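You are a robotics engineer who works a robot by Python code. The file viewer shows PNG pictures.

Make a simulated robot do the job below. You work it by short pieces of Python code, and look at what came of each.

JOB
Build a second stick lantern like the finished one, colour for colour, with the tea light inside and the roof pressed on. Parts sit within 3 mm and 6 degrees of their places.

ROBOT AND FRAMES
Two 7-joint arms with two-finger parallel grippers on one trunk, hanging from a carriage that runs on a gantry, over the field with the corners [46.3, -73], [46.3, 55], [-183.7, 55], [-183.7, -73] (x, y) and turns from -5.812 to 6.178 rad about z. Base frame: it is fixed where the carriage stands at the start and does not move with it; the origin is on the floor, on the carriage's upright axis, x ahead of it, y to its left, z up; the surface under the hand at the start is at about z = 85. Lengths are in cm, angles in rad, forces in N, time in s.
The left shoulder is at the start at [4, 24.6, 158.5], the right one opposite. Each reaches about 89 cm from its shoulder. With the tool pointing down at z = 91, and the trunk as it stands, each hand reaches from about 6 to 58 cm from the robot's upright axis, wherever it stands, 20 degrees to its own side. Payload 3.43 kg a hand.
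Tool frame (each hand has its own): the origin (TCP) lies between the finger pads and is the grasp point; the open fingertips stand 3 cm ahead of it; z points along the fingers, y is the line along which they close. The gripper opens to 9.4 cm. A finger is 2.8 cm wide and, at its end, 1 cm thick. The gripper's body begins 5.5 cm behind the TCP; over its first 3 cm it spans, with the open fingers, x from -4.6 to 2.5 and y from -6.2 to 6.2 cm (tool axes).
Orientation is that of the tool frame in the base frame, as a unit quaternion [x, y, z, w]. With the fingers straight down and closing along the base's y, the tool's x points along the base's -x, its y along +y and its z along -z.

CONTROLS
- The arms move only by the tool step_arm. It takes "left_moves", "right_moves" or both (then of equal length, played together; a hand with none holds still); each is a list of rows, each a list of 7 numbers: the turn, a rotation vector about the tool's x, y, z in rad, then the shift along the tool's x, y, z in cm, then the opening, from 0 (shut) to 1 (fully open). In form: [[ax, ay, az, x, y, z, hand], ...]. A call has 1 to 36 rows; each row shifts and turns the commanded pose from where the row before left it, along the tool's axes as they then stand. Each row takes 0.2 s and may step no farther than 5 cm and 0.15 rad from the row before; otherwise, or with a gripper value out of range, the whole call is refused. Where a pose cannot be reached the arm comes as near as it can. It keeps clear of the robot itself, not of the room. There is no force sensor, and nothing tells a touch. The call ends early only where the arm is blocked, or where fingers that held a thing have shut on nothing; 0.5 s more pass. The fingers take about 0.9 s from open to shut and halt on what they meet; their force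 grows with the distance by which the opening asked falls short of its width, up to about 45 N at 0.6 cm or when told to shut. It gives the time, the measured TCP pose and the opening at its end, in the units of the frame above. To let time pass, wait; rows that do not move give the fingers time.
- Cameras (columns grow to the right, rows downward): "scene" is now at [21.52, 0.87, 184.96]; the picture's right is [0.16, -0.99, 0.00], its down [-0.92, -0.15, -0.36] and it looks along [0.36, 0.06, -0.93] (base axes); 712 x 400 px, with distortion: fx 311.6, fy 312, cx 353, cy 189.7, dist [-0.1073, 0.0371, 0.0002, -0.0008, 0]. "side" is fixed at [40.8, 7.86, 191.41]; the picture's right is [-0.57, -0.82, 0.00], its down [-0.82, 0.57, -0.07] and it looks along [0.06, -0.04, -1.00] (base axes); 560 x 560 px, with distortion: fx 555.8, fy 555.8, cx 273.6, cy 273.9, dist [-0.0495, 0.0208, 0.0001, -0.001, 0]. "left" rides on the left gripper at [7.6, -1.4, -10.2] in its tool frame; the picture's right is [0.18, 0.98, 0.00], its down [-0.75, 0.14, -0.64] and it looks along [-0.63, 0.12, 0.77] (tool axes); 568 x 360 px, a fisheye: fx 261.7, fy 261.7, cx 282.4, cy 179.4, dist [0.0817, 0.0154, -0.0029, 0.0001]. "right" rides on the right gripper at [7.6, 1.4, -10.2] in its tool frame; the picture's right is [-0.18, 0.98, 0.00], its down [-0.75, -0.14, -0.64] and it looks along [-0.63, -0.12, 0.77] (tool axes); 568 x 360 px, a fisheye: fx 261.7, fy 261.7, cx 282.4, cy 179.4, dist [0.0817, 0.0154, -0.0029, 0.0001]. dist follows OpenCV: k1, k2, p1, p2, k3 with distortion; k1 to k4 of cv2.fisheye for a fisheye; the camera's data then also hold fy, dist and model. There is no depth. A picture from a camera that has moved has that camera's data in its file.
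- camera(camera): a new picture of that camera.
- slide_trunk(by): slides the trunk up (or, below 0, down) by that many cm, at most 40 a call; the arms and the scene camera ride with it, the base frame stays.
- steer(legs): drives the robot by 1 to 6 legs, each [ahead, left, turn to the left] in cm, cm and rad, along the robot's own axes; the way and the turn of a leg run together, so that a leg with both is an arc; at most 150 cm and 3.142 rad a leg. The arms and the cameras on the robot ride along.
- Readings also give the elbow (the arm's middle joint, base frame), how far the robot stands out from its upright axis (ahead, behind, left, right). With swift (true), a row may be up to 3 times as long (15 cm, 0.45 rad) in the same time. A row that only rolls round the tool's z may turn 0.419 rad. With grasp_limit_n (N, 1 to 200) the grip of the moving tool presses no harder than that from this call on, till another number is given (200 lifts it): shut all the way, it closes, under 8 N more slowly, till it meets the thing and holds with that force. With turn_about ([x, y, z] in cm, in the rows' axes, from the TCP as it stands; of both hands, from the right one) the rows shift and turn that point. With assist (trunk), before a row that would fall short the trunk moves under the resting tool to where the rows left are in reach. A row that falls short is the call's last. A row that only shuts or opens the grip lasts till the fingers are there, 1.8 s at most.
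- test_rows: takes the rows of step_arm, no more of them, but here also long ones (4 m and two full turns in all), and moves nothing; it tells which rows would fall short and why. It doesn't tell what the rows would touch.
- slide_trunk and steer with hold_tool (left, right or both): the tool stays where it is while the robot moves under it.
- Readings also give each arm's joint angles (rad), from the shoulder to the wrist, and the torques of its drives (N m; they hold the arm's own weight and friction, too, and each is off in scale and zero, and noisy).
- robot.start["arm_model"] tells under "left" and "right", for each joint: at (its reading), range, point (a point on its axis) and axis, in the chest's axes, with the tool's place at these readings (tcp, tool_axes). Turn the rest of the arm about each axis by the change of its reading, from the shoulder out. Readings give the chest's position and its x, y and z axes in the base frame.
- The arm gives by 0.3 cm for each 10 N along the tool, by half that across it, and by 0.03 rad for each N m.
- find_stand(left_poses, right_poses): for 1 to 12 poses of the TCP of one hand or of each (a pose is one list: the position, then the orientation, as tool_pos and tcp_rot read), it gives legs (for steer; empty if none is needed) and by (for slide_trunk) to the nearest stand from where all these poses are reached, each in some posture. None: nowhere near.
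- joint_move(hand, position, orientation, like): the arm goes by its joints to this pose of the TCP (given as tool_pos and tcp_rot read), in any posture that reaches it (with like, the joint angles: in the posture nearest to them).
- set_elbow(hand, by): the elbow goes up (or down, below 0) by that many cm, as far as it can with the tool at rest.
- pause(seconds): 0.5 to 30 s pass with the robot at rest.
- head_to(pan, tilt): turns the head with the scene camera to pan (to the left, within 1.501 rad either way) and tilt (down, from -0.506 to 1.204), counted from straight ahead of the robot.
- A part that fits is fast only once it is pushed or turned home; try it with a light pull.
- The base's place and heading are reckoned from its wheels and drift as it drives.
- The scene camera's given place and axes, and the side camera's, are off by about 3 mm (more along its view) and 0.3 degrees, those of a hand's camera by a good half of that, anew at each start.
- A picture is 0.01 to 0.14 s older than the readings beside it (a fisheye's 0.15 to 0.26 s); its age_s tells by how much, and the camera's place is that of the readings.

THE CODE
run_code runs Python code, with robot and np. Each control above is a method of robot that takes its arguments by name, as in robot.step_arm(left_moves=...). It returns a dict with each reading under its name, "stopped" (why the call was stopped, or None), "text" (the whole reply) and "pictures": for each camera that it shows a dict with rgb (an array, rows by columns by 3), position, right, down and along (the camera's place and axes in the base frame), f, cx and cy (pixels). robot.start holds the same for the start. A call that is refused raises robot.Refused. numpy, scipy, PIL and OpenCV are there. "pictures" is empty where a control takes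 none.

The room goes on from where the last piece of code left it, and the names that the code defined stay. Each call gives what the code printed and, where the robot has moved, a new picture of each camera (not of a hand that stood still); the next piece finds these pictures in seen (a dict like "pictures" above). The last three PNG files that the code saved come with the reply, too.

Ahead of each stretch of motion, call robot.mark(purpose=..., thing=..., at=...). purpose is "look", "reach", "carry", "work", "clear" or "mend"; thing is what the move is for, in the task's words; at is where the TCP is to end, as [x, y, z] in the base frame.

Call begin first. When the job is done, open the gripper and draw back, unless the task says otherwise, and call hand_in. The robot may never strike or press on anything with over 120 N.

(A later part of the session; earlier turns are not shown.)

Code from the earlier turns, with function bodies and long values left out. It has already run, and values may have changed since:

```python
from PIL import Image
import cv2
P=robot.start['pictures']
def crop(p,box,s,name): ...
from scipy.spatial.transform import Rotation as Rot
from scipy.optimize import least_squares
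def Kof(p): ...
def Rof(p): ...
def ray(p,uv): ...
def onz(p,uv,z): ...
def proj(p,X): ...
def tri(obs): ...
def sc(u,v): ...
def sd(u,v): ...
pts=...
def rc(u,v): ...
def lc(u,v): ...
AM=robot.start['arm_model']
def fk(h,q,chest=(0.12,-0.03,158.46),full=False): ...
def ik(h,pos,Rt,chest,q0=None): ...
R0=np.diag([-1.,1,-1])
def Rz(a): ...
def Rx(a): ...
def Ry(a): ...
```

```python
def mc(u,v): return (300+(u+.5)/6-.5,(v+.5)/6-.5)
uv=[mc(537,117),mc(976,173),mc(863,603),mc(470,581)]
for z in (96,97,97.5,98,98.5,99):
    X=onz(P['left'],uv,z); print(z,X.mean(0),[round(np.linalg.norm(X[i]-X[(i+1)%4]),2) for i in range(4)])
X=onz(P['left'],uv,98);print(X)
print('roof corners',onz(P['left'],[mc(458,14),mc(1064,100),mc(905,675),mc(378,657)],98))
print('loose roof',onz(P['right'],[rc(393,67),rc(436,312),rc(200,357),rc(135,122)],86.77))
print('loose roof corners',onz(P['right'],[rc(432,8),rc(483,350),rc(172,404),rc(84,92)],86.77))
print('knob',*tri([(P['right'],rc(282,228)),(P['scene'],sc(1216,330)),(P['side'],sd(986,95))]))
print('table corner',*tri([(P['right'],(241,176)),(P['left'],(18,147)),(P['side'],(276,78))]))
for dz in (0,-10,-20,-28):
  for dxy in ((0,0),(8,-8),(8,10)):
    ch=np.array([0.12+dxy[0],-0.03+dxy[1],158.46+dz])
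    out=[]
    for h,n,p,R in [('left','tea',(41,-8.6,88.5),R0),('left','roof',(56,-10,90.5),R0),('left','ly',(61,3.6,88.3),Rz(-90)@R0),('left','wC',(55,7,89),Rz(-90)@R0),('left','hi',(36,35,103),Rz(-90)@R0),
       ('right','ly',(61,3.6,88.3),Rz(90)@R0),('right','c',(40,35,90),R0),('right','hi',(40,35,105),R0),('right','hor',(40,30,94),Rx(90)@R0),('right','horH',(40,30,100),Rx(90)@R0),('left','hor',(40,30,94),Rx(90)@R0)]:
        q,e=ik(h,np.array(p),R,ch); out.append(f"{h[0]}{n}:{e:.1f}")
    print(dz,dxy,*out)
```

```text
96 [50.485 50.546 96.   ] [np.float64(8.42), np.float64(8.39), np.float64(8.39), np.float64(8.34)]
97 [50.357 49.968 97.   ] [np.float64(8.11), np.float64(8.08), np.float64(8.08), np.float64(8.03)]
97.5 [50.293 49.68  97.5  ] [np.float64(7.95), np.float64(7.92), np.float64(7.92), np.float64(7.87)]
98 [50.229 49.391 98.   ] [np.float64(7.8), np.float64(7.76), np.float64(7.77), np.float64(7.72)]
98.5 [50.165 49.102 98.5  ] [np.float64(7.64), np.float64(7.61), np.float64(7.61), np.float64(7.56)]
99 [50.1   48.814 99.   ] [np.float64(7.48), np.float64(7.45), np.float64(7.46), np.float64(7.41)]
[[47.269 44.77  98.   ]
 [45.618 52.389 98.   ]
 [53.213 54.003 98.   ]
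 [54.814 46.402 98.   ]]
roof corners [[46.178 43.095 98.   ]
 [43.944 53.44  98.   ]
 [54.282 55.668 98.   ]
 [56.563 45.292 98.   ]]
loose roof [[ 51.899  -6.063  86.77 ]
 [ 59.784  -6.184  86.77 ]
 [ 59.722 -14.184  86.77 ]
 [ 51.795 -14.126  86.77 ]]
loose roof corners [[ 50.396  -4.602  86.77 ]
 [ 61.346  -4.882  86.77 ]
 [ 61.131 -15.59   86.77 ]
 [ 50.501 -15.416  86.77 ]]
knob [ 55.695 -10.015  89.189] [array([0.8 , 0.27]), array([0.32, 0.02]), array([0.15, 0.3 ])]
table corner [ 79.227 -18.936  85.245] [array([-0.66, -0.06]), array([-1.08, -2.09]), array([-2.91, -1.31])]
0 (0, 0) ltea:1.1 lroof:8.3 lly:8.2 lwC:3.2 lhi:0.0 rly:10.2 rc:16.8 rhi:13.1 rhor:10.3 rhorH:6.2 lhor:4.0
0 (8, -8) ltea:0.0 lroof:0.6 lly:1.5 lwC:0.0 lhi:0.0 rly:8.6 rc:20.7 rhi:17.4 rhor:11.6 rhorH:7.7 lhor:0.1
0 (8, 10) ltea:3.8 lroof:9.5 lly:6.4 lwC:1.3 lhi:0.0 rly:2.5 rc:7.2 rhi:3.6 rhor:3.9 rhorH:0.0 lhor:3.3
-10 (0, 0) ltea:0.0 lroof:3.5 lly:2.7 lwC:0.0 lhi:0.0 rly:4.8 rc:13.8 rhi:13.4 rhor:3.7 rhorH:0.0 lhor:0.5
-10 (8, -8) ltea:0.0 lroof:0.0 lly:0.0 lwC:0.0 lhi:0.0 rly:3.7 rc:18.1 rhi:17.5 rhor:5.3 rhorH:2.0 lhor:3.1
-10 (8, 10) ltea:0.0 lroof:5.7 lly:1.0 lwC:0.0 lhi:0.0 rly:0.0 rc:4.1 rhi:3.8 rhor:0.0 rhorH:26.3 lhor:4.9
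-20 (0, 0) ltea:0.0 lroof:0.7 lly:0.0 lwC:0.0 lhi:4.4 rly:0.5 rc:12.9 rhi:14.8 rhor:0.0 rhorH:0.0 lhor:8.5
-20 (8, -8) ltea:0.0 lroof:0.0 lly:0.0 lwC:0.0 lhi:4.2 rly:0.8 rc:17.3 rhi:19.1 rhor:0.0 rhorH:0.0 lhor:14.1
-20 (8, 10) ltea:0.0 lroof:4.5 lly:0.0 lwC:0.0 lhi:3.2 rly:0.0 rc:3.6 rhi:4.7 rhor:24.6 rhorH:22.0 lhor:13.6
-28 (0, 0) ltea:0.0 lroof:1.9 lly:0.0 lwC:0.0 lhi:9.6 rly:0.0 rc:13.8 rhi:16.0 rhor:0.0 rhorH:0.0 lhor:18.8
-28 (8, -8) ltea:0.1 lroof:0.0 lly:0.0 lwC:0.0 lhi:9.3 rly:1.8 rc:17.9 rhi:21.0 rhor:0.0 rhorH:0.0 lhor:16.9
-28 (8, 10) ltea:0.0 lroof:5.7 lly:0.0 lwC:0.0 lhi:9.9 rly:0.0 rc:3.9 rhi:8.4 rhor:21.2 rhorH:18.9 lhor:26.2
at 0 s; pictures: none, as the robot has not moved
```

```python
def Q(R): return Rot.from_matrix(R).as_quat().tolist()
R90=Rz(90)@R0
RH=Rx(90)@R0
print(RH)
poses=[((41,-8.6,89),R0),((56,-10,90.5),R90),((61,3.6,88.3),R90),((36,34,103),R90),((44,34,89.5),R90),((39,39,103),R0),((33.7,16,89),R90),((40,30,93.3),RH),((40,30,99.5),RH)]
r=robot.find_stand(left_poses=[list(p)+Q(R) for p,R in poses]);print(r['text'])
r=robot.find_stand(left_poses=[list(p)+Q(R) for p,R in poses[:7]]);print(r['text'])
rng=np.random.default_rng(0)
def ikm(h,p,R,ch,n=4):
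    rg=np.array(AM[h]['range']);best=ik(h,np.array(p),R,ch)
    for i in range(n):
        if best[1]<0.05: break
        q0=np.array(AM[h]['at'])+rng.normal(0,.6,7);q0[5]=rng.uniform(-1.5,1.5);q0[6]=rng.uniform(-2.5,2.5)
        s=ik(h,np.array(p),R,ch,q0)
        if s[1]<best[1]:best=s
    return best
for dz in (-4,-10):
  for dxy in ((0,-16),(4,-16),(4,-22),(0,-22),(8,-16)):
    ch=np.array([0.12+dxy[0],-0.03+dxy[1],158.46+dz])
    S=[ikm('left',p,R,ch) for p,R in poses]
    print(dz,dxy,[round(s[1],1) for s in S]); print('   ly',S[2][0],'\n   hi',S[5][0],'\n   H',S[7][0],S[8][0])
```

```text
[[-1.  0.  0.]
 [ 0.  0.  1.]
 [ 0.  1. -0.]]
legs: [[15.0, -22.5, 0.0]]
by: -20.0
legs: [[15.0, -7.5, 0.0]]
by: -20.0
-4 (0, -16) [np.float64(0.0), np.float64(0.8), np.float64(3.4), np.float64(0.0), np.float64(0.0), np.float64(0.0), np.float64(0.0), np.float64(0.6), np.float64(0.0)]
   ly [ 0.778 -0.061 -0.062  0.179 -0.    -0.911  1.659] 
   hi [ 0.158  0.134  0.718  1.452 -0.049 -1.659 -0.68 ] 
   H [ 0.531  0.127 -1.571  0.179 -0.001 -1.613  1.041] [ 0.526 -0.351  1.226  0.765  0.717  1.068 -1.567]
-4 (4, -16) [np.float64(0.0), np.float64(0.0), np.float64(0.7), np.float64(0.0), np.float64(0.0), np.float64(0.0), np.float64(0.0), np.float64(0.0), np.float64(0.0)]
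   ly [ 0.749 -0.064 -0.069  0.179 -0.    -0.92   1.665] 
   hi [ 0.087  0.08   0.789  1.561 -0.055 -1.68  -0.737] 
   H [ 0.454  0.271 -1.656  0.456  0.422 -1.772  0.725] [ 0.389 -0.351  0.957  0.817  1.031  0.889 -1.284]
-4 (4, -22) [np.float64(0.0), np.float64(0.0), np.float64(0.5), np.float64(0.0), np.float64(0.0), np.float64(0.0), np.float64(0.0), np.float64(0.0), np.float64(0.0)]
   ly [ 0.749  0.013  0.013  0.179 -0.001 -0.92   1.553] 
   hi [ 0.167  0.191  0.876  1.391 -0.109 -1.645 -0.782] 
   H [ 0.439  0.297 -1.591  0.341  0.41  -1.619  0.728] [ 0.547  0.656 -1.662  1.016  0.202 -1.936  0.89 ]
-4 (0, -22) [np.float64(0.0), np.float64(0.0), np.float64(3.3), np.float64(0.0), np.float64(0.0), np.float64(0.0), np.float64(0.0), np.float64(1.0), np.float64(0.0)]
   ly [ 0.779  0.013  0.012  0.178 -0.    -0.911  1.553] 
   hi [ 0.238  0.244  0.797  1.275 -0.101 -1.614 -0.724] 
   H [ 0.531  0.211 -1.571  0.179  0.    -1.522  1.04 ] [ 0.586  0.558 -1.682  0.837  0.333 -1.861  0.724]
-4 (8, -16) [np.float64(0.0), np.float64(0.0), np.float64(0.0), np.float64(0.0), np.float64(0.0), np.float64(0.0), np.float64(0.0), np.float64(0.0), np.float64(0.0)]
   ly [ 0.56  -0.21   0.265  0.532  0.574 -0.965  0.961] 
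   hi [ 0.029  0.023  0.865  1.656 -0.063 -1.693 -0.803] 
   H [ 0.433  0.409 -1.699  0.724  0.368 -1.903  0.84 ] [ 0.233 -0.351  0.739  0.917  1.172  0.718 -1.163]
-10 (0, -16) [np.float64(0.0), np.float64(0.0), np.float64(0.1), np.float64(0.0), np.float64(0.0), np.float64(0.0), np.float64(0.0), np.float64(0.0), np.float64(0.0)]
   ly [ 0.852 -0.066 -0.058  0.178 -0.001 -1.03   1.659] 
   hi [ 0.169  0.145  0.706  1.599 -0.004 -1.821 -0.715] 
   H [ 0.557 -0.254  1.144  0.559  1.005  1.077 -1.295] [ 0.348 -0.351  0.656  0.976  1.209  0.651 -1.327]
-10 (4, -16) [np.float64(0.0), np.float64(0.0), np.float64(0.0), np.float64(0.0), np.float64(0.0), np.float64(0.0), np.float64(0.0), np.float64(0.0), np.float64(0.0)]
   ly [ 0.62  -0.209  0.181  0.612  0.67  -1.12   0.922] 
   hi [ 0.098  0.095  0.774  1.706 -0.002 -1.842 -0.776] 
   H [ 0.405 -0.28   0.853  0.668  1.219  0.832 -1.102] [ 0.19  -0.351  0.511  1.124  1.258  0.534 -1.307]
-10 (4, -22) [np.float64(0.0), np.float64(0.0), np.float64(0.0), np.float64(0.0), np.float64(0.0), np.float64(0.0), np.float64(0.0), np.float64(0.0), np.float64(0.0)]
   ly [ 0.611 -0.137  0.245  0.647  0.648 -1.147  0.84 ] 
   hi [ 0.18   0.196  0.867  1.542 -0.054 -1.807 -0.831] 
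   H [ 0.545  0.649 -1.666  1.003  0.216 -1.931  0.881] [ 0.244 -0.351  0.758  1.19   0.966  0.594 -1.483]
-10 (0, -22) [np.float64(0.0), np.float64(0.0), np.float64(0.0), np.float64(0.0), np.float64(0.0), np.float64(0.0), np.float64(0.0), np.float64(0.0), np.float64(0.0)]
   ly [ 0.831 -0.008  0.076  0.222  0.124 -1.048  1.418] 
   hi [ 0.248  0.244  0.792  1.431 -0.054 -1.778 -0.768] 
   H [ 0.582  0.549 -1.683  0.819  0.348 -1.854  0.712] [ 0.37  -0.305  0.799  1.026  0.997  0.657 -1.467]
-10 (8, -16) [np.float64(0.0), np.float64(0.0), np.float64(0.0), np.float64(0.0), np.float64(0.0), np.float64(0.0), np.float64(0.0), np.float64(0.0), np.float64(0.0)]
   ly [ 0.463 -0.251  0.15   0.861  0.845 -1.177  0.741] 
   hi [ 0.038  0.043  0.846  1.8   -0.001 -1.857 -0.846] 
   H [ 0.229 -0.239  0.491  0.74   1.416  0.521 -0.95 ] [ 0.051 -0.351  0.422  1.252  1.279  0.464 -1.296]
at 0 s; pictures: scene, side
```

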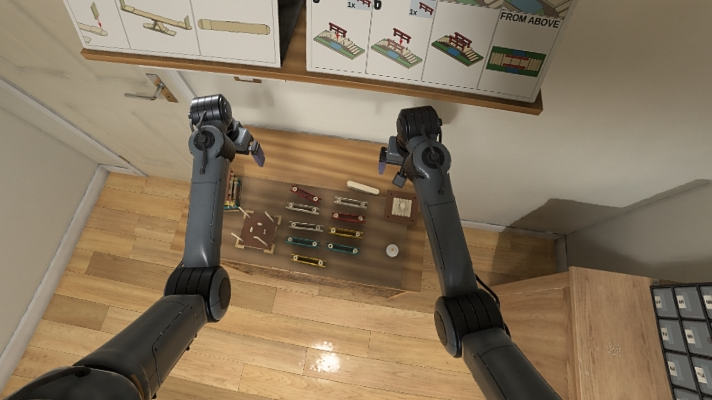

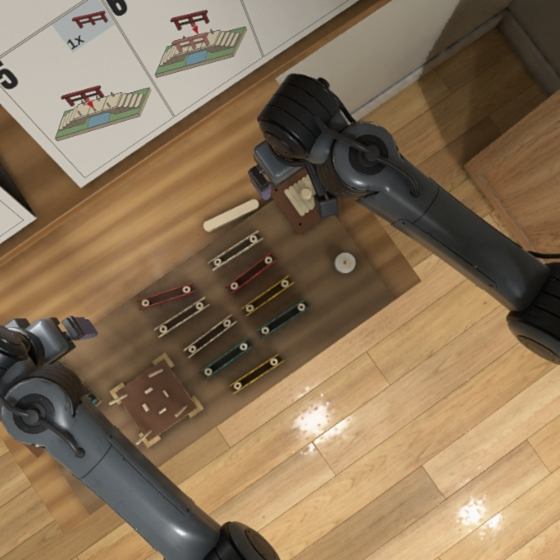

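```python
c=onz(P['side'],(465,165),0);print('cabinet foot',c,onz(P['side'],(533,250),0))
for z in (80,100,110,120,130): print(z,onz(P['scene'],(570,267),z),onz(P['scene'],(652,287),z))
print('table front',onz(P['side'],[(420,281),(160,466)],85), 'wall',onz(P['side'],(276,78),85))
print('mat',onz(P['side'],[(394,298),(335,218),(274,201),(100,320)],85.7))
for dz,dxy in ((-12,(5,-20)),(-14,(6,-21)),(-15,(9,-22)),(-13,(4,-25))):
    ch=np.array([0.12+dxy[0],-0.03+dxy[1],158.46+dz])
    print(dz,dxy)
    for p,R in poses+[((40,30,93.3),Rz(-15)@RH),((40,30,99.5),Rz(-15)@RH)]:
        s=ikm('left',p,R,ch);print('  ',p,s[0],round(s[1],1),fk('left',s[0],ch,True)[2][3])
```

```text
cabinet foot [ 45.025 -77.645   0.   ] [  6.968 -79.402   0.   ]
80 [ 45.275 -71.511  80.   ] [  42.424 -100.69    80.   ]
100 [ 40.749 -57.719 100.   ] [ 38.441 -81.338 100.   ]
110 [ 38.485 -50.823 110.   ] [ 36.449 -71.662 110.   ]
120 [ 36.222 -43.927 120.   ] [ 34.458 -61.986 120.   ]
130 [ 33.959 -37.031 130.   ] [ 32.466 -52.31  130.   ]
table front [[ 29.857 -18.888  85.   ]
 [ 29.675  41.779  85.   ]] wall [ 78.762 -19.31   85.   ]
mat [[ 30.168 -12.713  85.7  ]
 [ 49.163 -12.409  85.7  ]
 [ 58.599  -4.692  85.7  ]
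 [ 58.846  35.56   85.7  ]]
-12 (5, -20)
   (41, -8.6, 89) [-0.116  0.041 -0.458  1.657  0.376 -1.532  0.084] 0.0 [  7.991   4.599 112.454]
   (56, -10, 90.5) [ 0.416 -0.351 -0.092  0.964  1.115 -1.258  0.71 ] 0.0 [ 24.78   -7.351 118.714]
   (61, 3.6, 88.3) [ 0.547 -0.178  0.169  0.801  0.789 -1.231  0.757] 0.0 [ 29.147  -0.892 119.506]
   (36, 34, 103) [-0.077  0.195  0.592  1.842  0.589 -1.945  0.425] 0.0 [  9.174  12.851 113.454]
   (44, 34, 89.5) [ 0.235  0.104  0.638  1.247  0.66  -1.476  0.27 ] 0.0 [ 19.355   9.944 114.457]
   (39, 39, 103) [ 0.144  0.157  0.852  1.667 -0.021 -1.88  -0.843] 0.0 [ 15.92   12.207 114.004]
   (33.7, 16, 89) [-0.245 -0.133  0.267  1.796  0.909 -1.494  0.372] 0.0 [  3.863   0.893 113.048]
   (40, 30, 93.3) [ 0.255 -0.145  0.381  0.745  1.416  0.378 -1.001] 0.0 [ 20.435   0.834 114.593]
   (40, 30, 99.5) [ 0.774 -0.181  2.516  0.675 -1.416  0.652  2.952] 5.2 [ 30.835   0.281 120.623]
   (40, 30, 93.3) [-0.001 -0.216  0.401  1.134  1.03   0.461 -1.247] 0.0 [ 11.966  -1.49  113.105]
   (40, 30, 99.5) [-0.076 -0.351  0.486  1.49   0.829  0.414 -1.529] 0.0 [  9.437  -5.706 114.033]
-14 (6, -21)
   (41, -8.6, 89) [-0.149  0.081 -0.456  1.756  0.348 -1.588  0.115] 0.0 [  7.858   4.933 110.537]
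   (56, -10, 90.5) [ 0.393 -0.312 -0.18   1.056  1.286 -1.35   0.582] 0.0 [ 25.233  -7.337 116.002]
   (61, 3.6, 88.3) [ 0.493 -0.157  0.101  0.935  0.892 -1.331  0.677] 0.0 [ 28.725  -1.397 116.413]
   (36, 34, 103) [ 1.369  0.024  1.861  1.783  1.333 -0.257 -1.806] 0.0 [ 43.049   7.411 136.795]
   (44, 34, 89.5) [ 0.2    0.129  0.622  1.317  0.681 -1.549  0.256] 0.0 [ 19.236   9.746 112.263]
   (39, 39, 103) [ 0.151  0.175  0.88   1.701 -0.017 -1.931 -0.876] 0.0 [ 17.042  11.867 112.192]
   (33.7, 16, 89) [-0.299 -0.082  0.25   1.878  0.869 -1.566  0.439] 0.0 [  3.057   1.57  111.238]
   (40, 30, 93.3) [ 0.178 -0.27   0.58   1.07   1.177  0.509 -1.27 ] 0.0 [ 18.549  -3.79  112.333]
   (40, 30, 99.5) [ 0.022 -0.136  0.194  1.321  1.416  0.18  -1.344] 0.0 [ 13.936  -0.423 110.889]
   (40, 30, 93.3) [-0.063 -0.24   0.421  1.283  0.961  0.423 -1.332] 0.0 [ 10.888  -3.228 111.135]
   (40, 30, 99.5) [-0.121 -0.351  0.475  1.591  0.811  0.356 -1.565] 0.0 [  8.998  -6.735 112.06 ]
-15 (9, -22)
   (41, -8.6, 89) [-0.232  0.132 -0.464  1.869  0.337 -1.605  0.144] 0.0 [  8.089   5.637 109.948]
   (56, -10, 90.5) [ 0.285 -0.111 -0.466  1.277  1.256 -1.603  0.792] 0.0 [ 25.226  -2.576 112.085]
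   (61, 3.6, 88.3) [ 0.383 -0.115  0.01   1.115  1.002 -1.44   0.606] 0.0 [ 28.612  -1.271 113.414]
   (36, 34, 103) [-0.161  1.862 -0.638  1.922 -0.726  0.028 -2.853] 0.0 [ 16.867  35.584 150.876]
   (44, 34, 89.5) [ 0.133  0.128  0.656  1.411  0.68  -1.601  0.224] 0.0 [ 20.004   8.796 110.723]
   (39, 39, 103) [ 0.137  1.679 -0.72   1.677 -0.981  0.048  1.645] 0.0 [ 15.226  36.496 145.366]
   (33.7, 16, 89) [-0.367 -0.117  0.312  1.962  0.821 -1.58   0.417] 0.0 [  3.774  -0.416 110.883]
   (40, 30, 93.3) [ 0.018 -0.107  0.222  1.124  1.416  0.192 -1.145] 0.0 [ 16.77   -0.356 109.761]
   (40, 30, 99.5) [ 0.549  1.082 -1.571  1.618 -0.    -1.957  1.022] 6.6 [ 22.866  31.022 127.512]
   (40, 30, 93.3) [-0.109 -0.351  0.597  1.439  0.733  0.467 -1.466] 0.0 [ 12.182  -7.427 110.957]
   (40, 30, 99.5) [-0.227 -0.302  0.406  1.676  0.866  0.283 -1.517] 0.0 [  8.553  -6.326 110.944]
-13 (4, -25)
   (41, -8.6, 89) [-0.142  0.042 -0.308  1.709  0.308 -1.56   0.002] 0.0 [  6.267   0.066 111.489]
   (56, -10, 90.5) [ 0.419 -0.261 -0.097  1.024  1.123 -1.352  0.655] 0.0 [ 24.245  -9.455 116.898]
   (61, 3.6, 88.3) [ 0.578 -0.107  0.213  0.789  0.743 -1.267  0.728] 0.0 [ 29.132  -3.367 118.863]
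   (36, 34, 103) [ 0.017  0.274  0.656  1.704  0.59  -1.947  0.336] 0.0 [ 11.139  10.597 113.407]
   (44, 34, 89.5) [ 0.325  0.2    0.702  1.102  0.59  -1.458  0.26 ] 0.0 [ 20.866   8.301 115.14 ]
   (39, 39, 103) [ 0.23   0.267  0.895  1.51  -0.06  -1.86  -0.866] 0.0 [ 17.317  10.884 114.711]
   (33.7, 16, 89) [-0.178 -0.089  0.388  1.756  0.828 -1.552  0.346] 0.0 [  4.973  -2.241 111.631]
   (40, 30, 93.3) [ 0.566  0.777 -1.625  1.147  0.106 -1.942  0.944] 0.0 [ 22.098  21.114 123.121]
   (40, 30, 99.5) [ 0.113 -0.092  0.292  1.189  1.333  0.193 -1.311] 0.0 [ 14.922  -2.626 112.196]
   (40, 30, 93.3) [ 0.717  0.831 -1.982  1.276  0.105 -1.872  1.081] 0.0 [ 23.568  22.686 125.822]
   (40, 30, 99.5) [ 0.02  -0.351  0.689  1.498  0.62   0.393 -1.64 ] 0.0 [ 11.193 -10.21  113.023]
at 0 s; pictures: none, as the robot has not moved
```

```python
robot.mark(purpose="reach",thing="first teal wall piece",at=[58.7,14.4,103.6])
r1=robot.slide_trunk(by=-9);print(r1['text'])
LOG=[]
def snap(cam='left',tag=''):
    r=robot.camera(camera=cam);p=r['pictures'][cam]
    p=dict(p);p['tag']=tag;p['r']={k:v for k,v in r.items() if k!='pictures'};LOG.append(p);return p
pA=snap('left','A');print(pA['r']['text'])
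pAr=snap('right','Ar');pAs=snap('scene','As')
r2=robot.steer(legs=[[4,-22,0]]);print(r2['text'])
crop(pA,(300,0,568,160),5,'a.png')
```

```text
time: 1.6
left_tool_pos: [54.7, 36.38, 103.62]
left_tcp_rot: [-0.001, 1.0, 0.0, 0.0]
left_finger_gap: 9.4
left_joint angles: [0.384, 0.094, 0.18, 1.353, 0.108, -1.747, -0.309]
left_joint torques: [10.99, 3.66, 0.24, 7.1, -0.06, 0.04, 0.03]
left_elbow: [19.41, 28.32, 119.15]
right_tool_pos: [56.43, -6.09, 106.09]
right_tcp_rot: [0.0, 1.0, -0.001, 0.0]
right_finger_gap: 9.4
right_joint angles: [0.494, -0.166, -0.297, 1.237, 0.0, -1.754, 0.34]
right_joint torques: [19.87, -10.19, 0.45, 12.88, -0.06, 0.01, -0.15]
right_elbow: [22.26, -18.15, 121.56]
trunk travel left (down, up): [-64.8, 13.3]
robot x, y, heading: [-0.17, -0.49, 0.001]
stands out: [61.3, 9.4, 42.6, 31.2]
chest position: [-0.01, 0.02, 149.42]
chest axes: [[1.0, 0.0, 0.0001], [0.0, 1.0, 0.0001], [-0.0001, -0.0001, 1.0]]
head pan, tilt: [0.157, 1.201]
taken
time: 3.6
left_tool_pos: [58.56, 14.54, 103.6]
left_tcp_rot: [-0.001, 1.0, 0.0, 0.0]
left_finger_gap: 9.4
left_joint angles: [0.384, 0.094, 0.182, 1.353, 0.108, -1.747, -0.309]
left_joint torques: [10.24, 3.98, -0.55, 7.5, 0.02, 0.02, 0.03]
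left_elbow: [23.39, 6.6, 119.47]
right_tool_pos: [60.33, -27.82, 106.16]
right_tcp_rot: [-0.001, 1.0, -0.001, 0.0]
right_finger_gap: 9.4
right_joint angles: [0.492, -0.166, -0.298, 1.236, 0.0, -1.754, 0.339]
right_joint torques: [20.31, -9.43, 0.96, 13.19, -0.07, -0.1, -0.16]
right_elbow: [26.31, -39.72, 121.6]
trunk travel left (down, up): [-64.8, 13.3]
robot x, y, heading: [4.27, -21.78, 0.002]
stands out: [61.3, 9.4, 42.6, 31.2]
chest position: [4.04, -21.85, 149.56]
chest axes: [[1.0, 0.0013, 0.0], [-0.0013, 1.0, -0.0001], [0.0, 0.0001, 1.0]]
head pan, tilt: [0.157, 1.201]
at 4 s; pictures: scene, right, left, side, a.png
```

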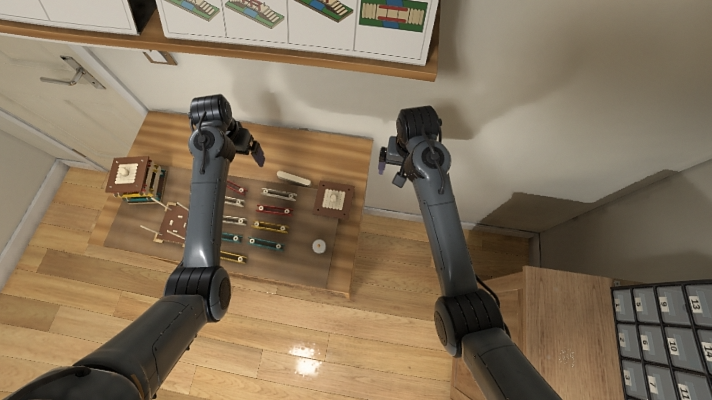

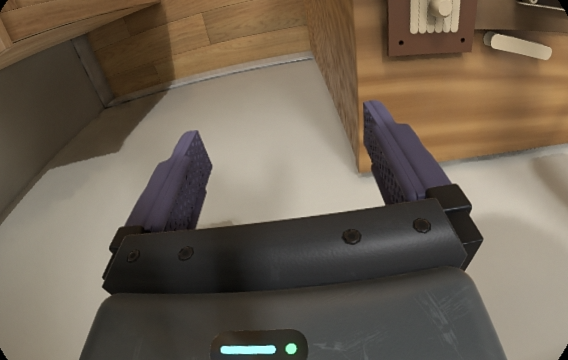

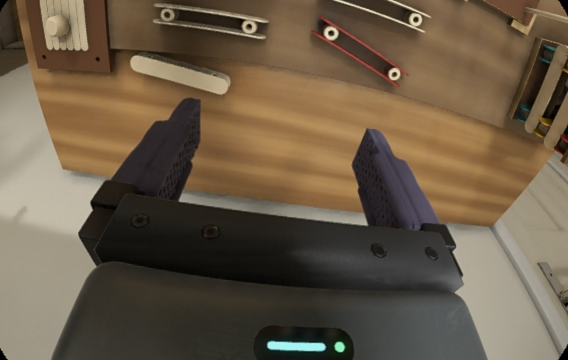

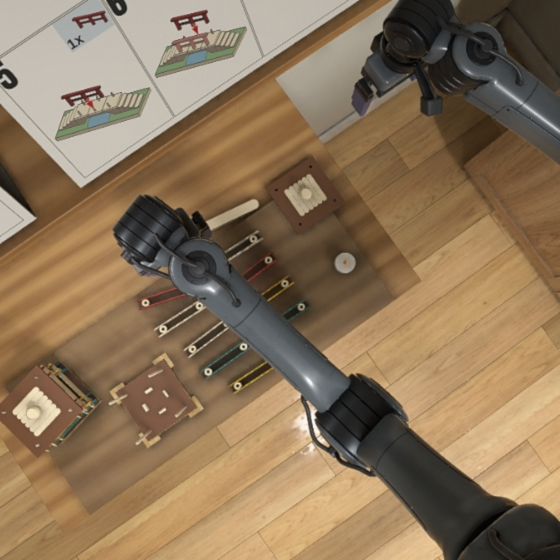

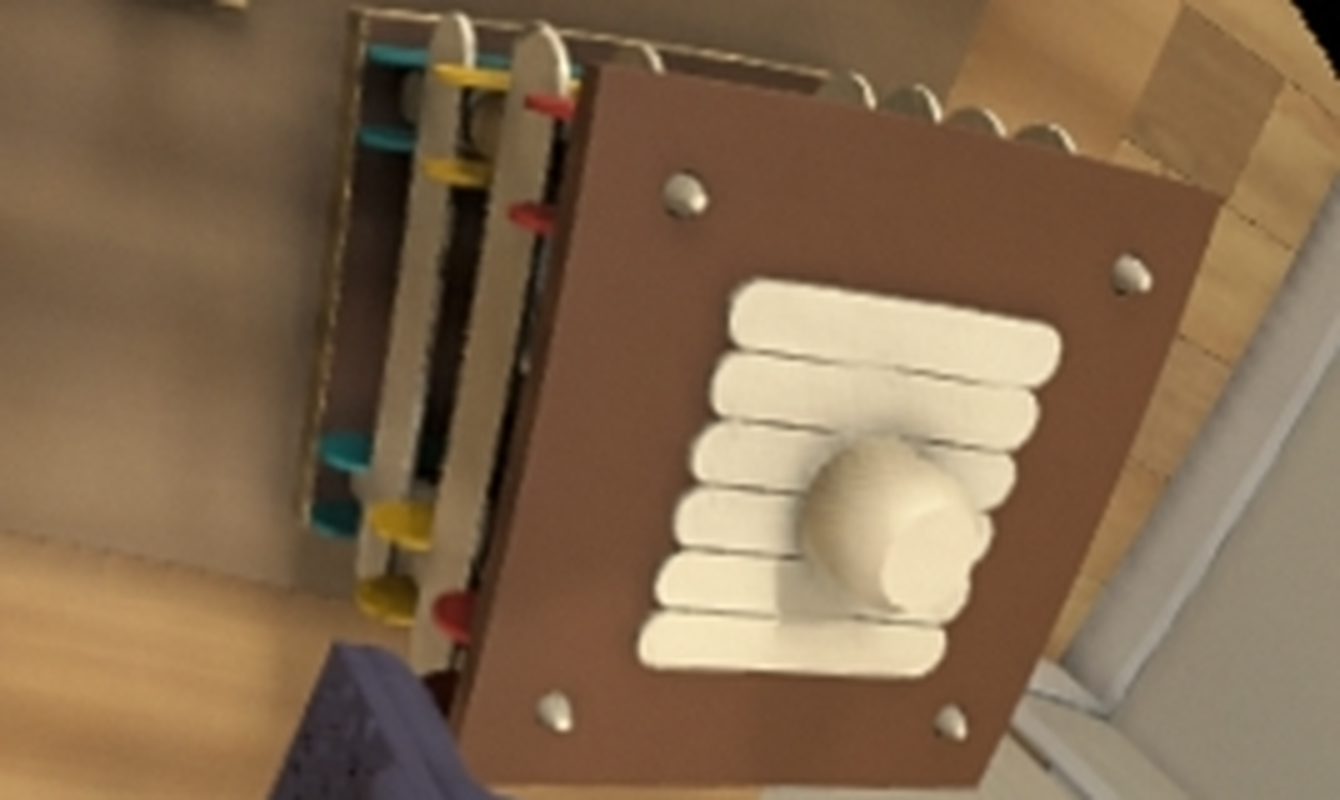

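```python
S1={k:dict(v) for k,v in seen.items()}
pB=snap('left','B')
def multi(items,name):
    ims=[]
    for p,box,s in items:
        im=Image.fromarray(p['rgb']).crop(box);ims.append(im.resize((int(im.width*s),int(im.height*s)),Image.BICUBIC))
    W=sum(i.width for i in ims);H=max(i.height for i in ims);o=Image.new('RGB',(W,H));x=0
    for i in ims:o.paste(i,(x,0));x+=i.width
    o.save(name)
multi([(S1['scene'],(100,145,200,250),8),(S1['left'],(478,0,568,160),6)],'a.png')
crop(S1['left'],(20,0,440,110),4,'b.png')
multi([(S1['side'],(0,340,215,470),5),(S1['side'],(255,145,375,285),5)],'c.png')
print(pB['r']['text'], pB['position'])
```

```text
taken [ 51.08  13.26 113.9 ]
at 4 s; pictures: a.png, b.png, c.png
```

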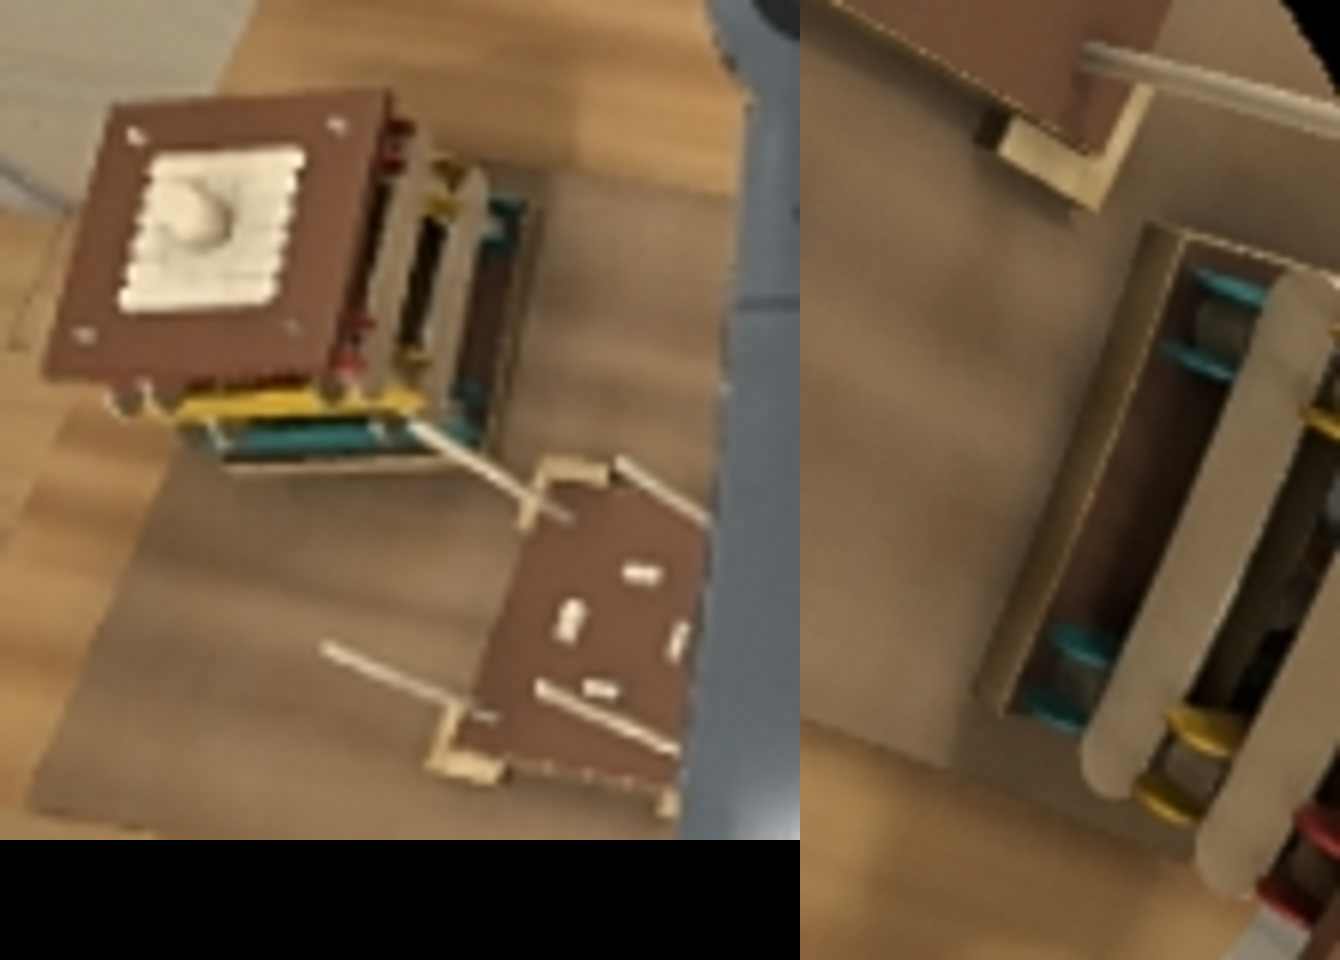

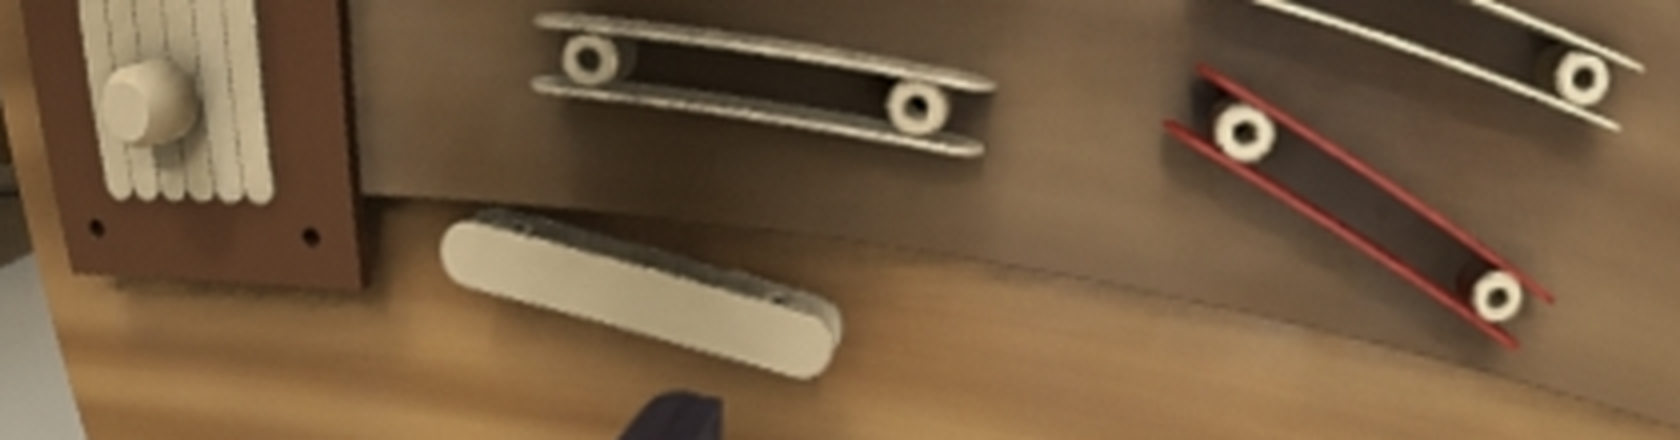

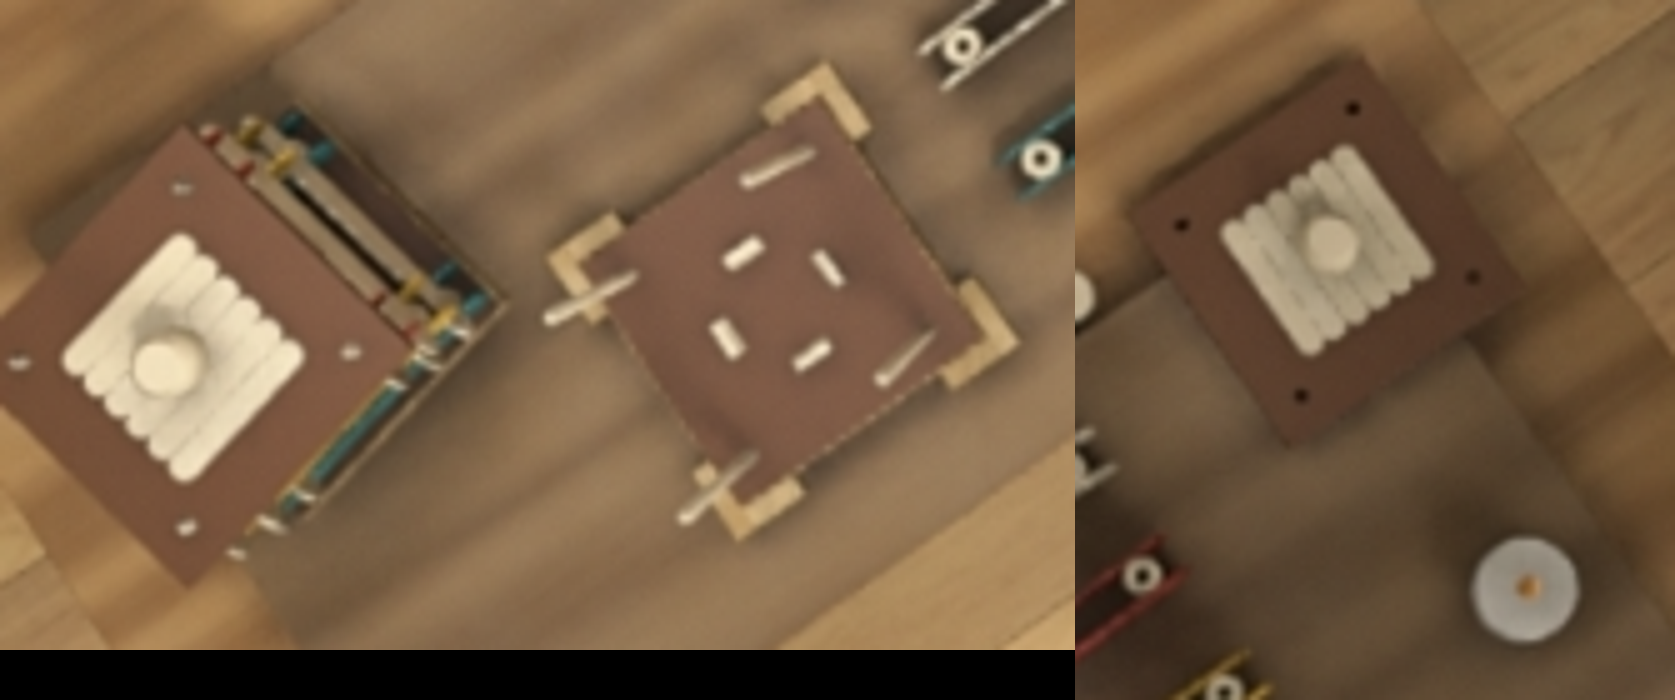

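```python
for p in (P['left'],pA,S1['left'],pB): print(p['position'],p['right'],p['along'])
for p in (P['right'],pAr,S1['right']): print(p['position'],p['right'],p['along'])
for p in (P['scene'],pAs,S1['scene']): print(p['position'],p['right'],p['along'])
print(pB['r'])
def bc(u,v): return (20+(u+.5)/4-.5,(v+.5)/4-.5)
print(onz(pB,[bc(590,59),bc(917,106),bc(1245,133),bc(1497,297),bc(1582,78)],87.73))
print(onz(pB,[bc(97,228),bc(311,237)],86.77))
from scipy.interpolate import PchipInterpolator
CMD={'p':np.array(r2['left_tool_pos']),'R':Rot.from_quat(r2['left_tcp_rot']).as_matrix(),'g':1.0}
def rows_from(poses,start=None):
    s=start or CMD;p0,Ra=s['p'],s['R'];rows=[]
    for p,R,g in poses:
        rows.append([*Rot.from_matrix(Ra.T@R).as_rotvec(),*(Ra.T@(p-p0)),float(np.clip(g,0,1))]);p0,Ra=p,R
    return [[float(x) for x in r] for r in rows]
def plan(pts,R=None,gap=None,v=3.5,w=0.14,rad=4.0,rot=(0,1),grip=(0,1),start=None,nmin=2):
    """smooth path through via points (rounded corners), turning and opening on the way"""
    s=start or CMD;R=s['R'] if R is None else R;g1=s['g'] if gap is None else gap/9.4
    W=[s['p']]+[np.array(p,float) for p in pts];D=[W[0]]
    for i in range(1,len(W)-1):
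        a,b,c=W[i-1],W[i],W[i+1];la,lc_=np.linalg.norm(b-a),np.linalg.norm(c-b)
        rr=rad[i-1] if hasattr(rad,'__len__') else rad
        ra=min(rr,la*(0.9 if i==1 else .5));rb=min(rr,lc_*(0.9 if i==len(W)-2 else .5))
        A=b+(a-b)/la*ra;C=b+(c-b)/lc_*rb
        for t in np.linspace(0,1,15): D.append((1-t)**2*A+2*t*(1-t)*b+t*t*C)
    D.append(W[-1]);D=np.array(D);L=np.r_[0,np.cumsum(np.linalg.norm(np.diff(D,axis=0),axis=1)+1e-9)]
    rv=Rot.from_matrix(s['R'].T@R).as_rotvec()
    for n in range(nmin,200):
        k=np.arange(n)+.5;sp=np.minimum(1,np.minimum(k+.3,n-k+.1)/2.0);u=np.cumsum(sp)/sp.sum()
        X=np.stack([np.interp(u*L[-1],L,D[:,j]) for j in range(3)],1)
        ur=np.clip((u-rot[0])/(rot[1]-rot[0]),0,1);ug=np.clip((u-grip[0])/(grip[1]-grip[0]),0,1)
        if np.max(np.diff(np.r_[0,u]))*L[-1]<=v and np.max(np.diff(np.r_[0,ur]))*np.linalg.norm(rv)<=w: break
    return [(X[i],s['R']@Rot.from_rotvec(rv*ur[i]).as_matrix(),s['g']+(g1-s['g'])*ug[i]) for i in range(n)]
def endof(ps): return {'p':ps[-1][0],'R':ps[-1][1],'g':ps[-1][2]}
def run(ps,**kw):
    global last
    for i in range(0,len(ps),36):
        ch=ps[i:i+36];last=robot.step_arm(left_moves=rows_from(ch),**kw);CMD.update(endof(ch))
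        Rm=Rot.from_quat(last['left_tcp_rot']).as_matrix()
        print('t',last['time'],'n',len(ch),'cmd',CMD['p'],'err',np.array(last['left_tool_pos'])-CMD['p'],'rot',Rot.from_matrix(Rm@CMD['R'].T).as_rotvec(),'gap',last['left_finger_gap'],'stopped',last['stopped'])
        print('   q',last['left_joint angles'],'tau',last['left_joint torques'],'chest',last['chest position'])
        if last['stopped']: print(last['text']);raise RuntimeError('stopped')
    return last
ps=plan([(39.1,19.0,99)],R90,gap=3.8)
print(len(ps),robot.test_rows(left_moves=rows_from(ps))['text'])
```

```text
[ 47.03  34.98 122.96] [-0.184  0.983 -0.002] [ 0.632  0.117 -0.766]
[ 47.06  35.04 114.05] [-0.185  0.983  0.   ] [ 0.63   0.119 -0.767]
[ 51.08  13.26 113.9 ] [-0.185  0.983  0.   ] [ 0.631  0.119 -0.766]
[ 51.08  13.26 113.9 ] [-0.185  0.983  0.   ] [ 0.631  0.119 -0.766]
[ 48.81  -4.8  125.32] [0.184 0.983 0.002] [ 0.63  -0.117 -0.768]
[ 48.84  -4.73 116.42] [ 0.184  0.983 -0.001] [ 0.631 -0.119 -0.767]
[ 52.88 -26.33 116.27] [ 0.184  0.983 -0.   ] [ 0.631 -0.118 -0.767]
[ 21.52   0.87 184.96] [ 0.157 -0.988  0.   ] [ 0.358  0.057 -0.932]
[ 21.53   0.88 176.01] [ 0.157 -0.988  0.   ] [ 0.358  0.057 -0.932]
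[ 25.52 -20.9  176.  ] [ 0.158 -0.988  0.   ] [ 0.358  0.057 -0.932]
{'stopped': None, 'text': 'taken', 'taken': ''}
[[54.662  2.867 87.73 ]
 [54.911 10.817 87.73 ]
 [54.056 18.489 87.73 ]
 [56.386 26.095 87.73 ]
 [50.496 26.161 87.73 ]]
[[ 59.891 -14.054  86.77 ]
 [ 59.965  -6.115  86.77 ]]
13 every row is in reach
at 4 s; pictures: scene, side
```

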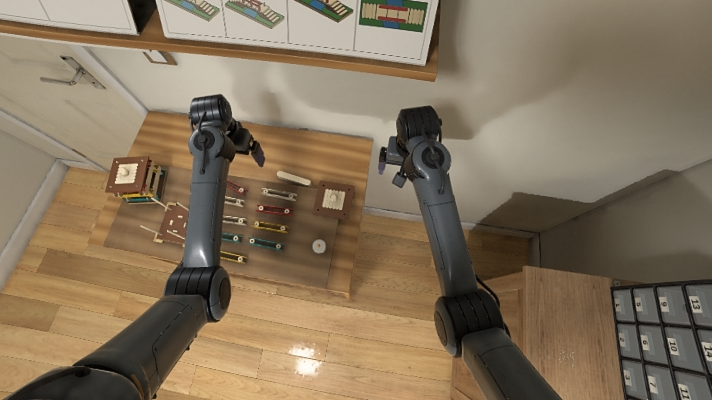

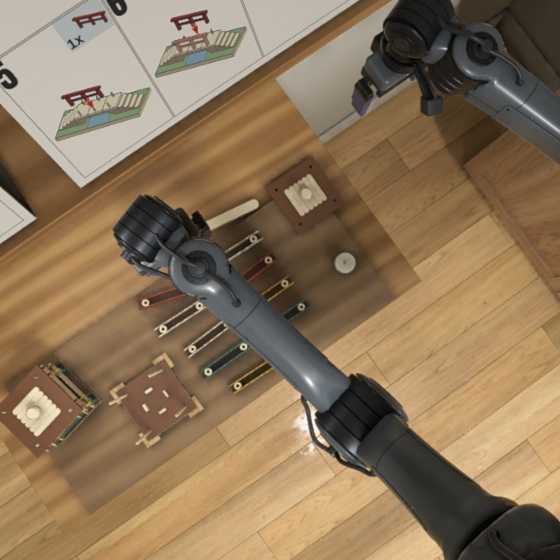

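```python
robot.mark(purpose="reach",thing="first teal wall piece",at=[39.1,18.8,89.6])
def snap(tag='',cam='left'):
    p=dict(robot.camera(camera=cam)['pictures'][cam]);p['tag']=tag;p['cmd']={k:np.copy(v) for k,v in CMD.items()}
    p['r']={k:v for k,v in last.items() if k!='pictures'};LOG.append(p);IM[tag]=p;return p
IM={}
run(plan([(39.1,18.8,95.5)],R90,gap=3.8))
p=snap('t1pre');crop(p,(0,0,568,230),3,'a.png')
```

```text
t 6.6 n 13 cmd [39.1 18.8 95.5] err [-0.09  0.17  0.01] rot [-0.003 -0.003  0.   ] gap 3.9 stopped None
   q [-0.094, 0.024, 0.279, 1.71, 0.773, -1.646, 0.522] tau [3.55, 5.2, 0.08, 7.04, -0.05, -0.15, 0.11] chest [4.04, -21.89, 149.56]
at 7 s; pictures: scene, left, side, a.png
```

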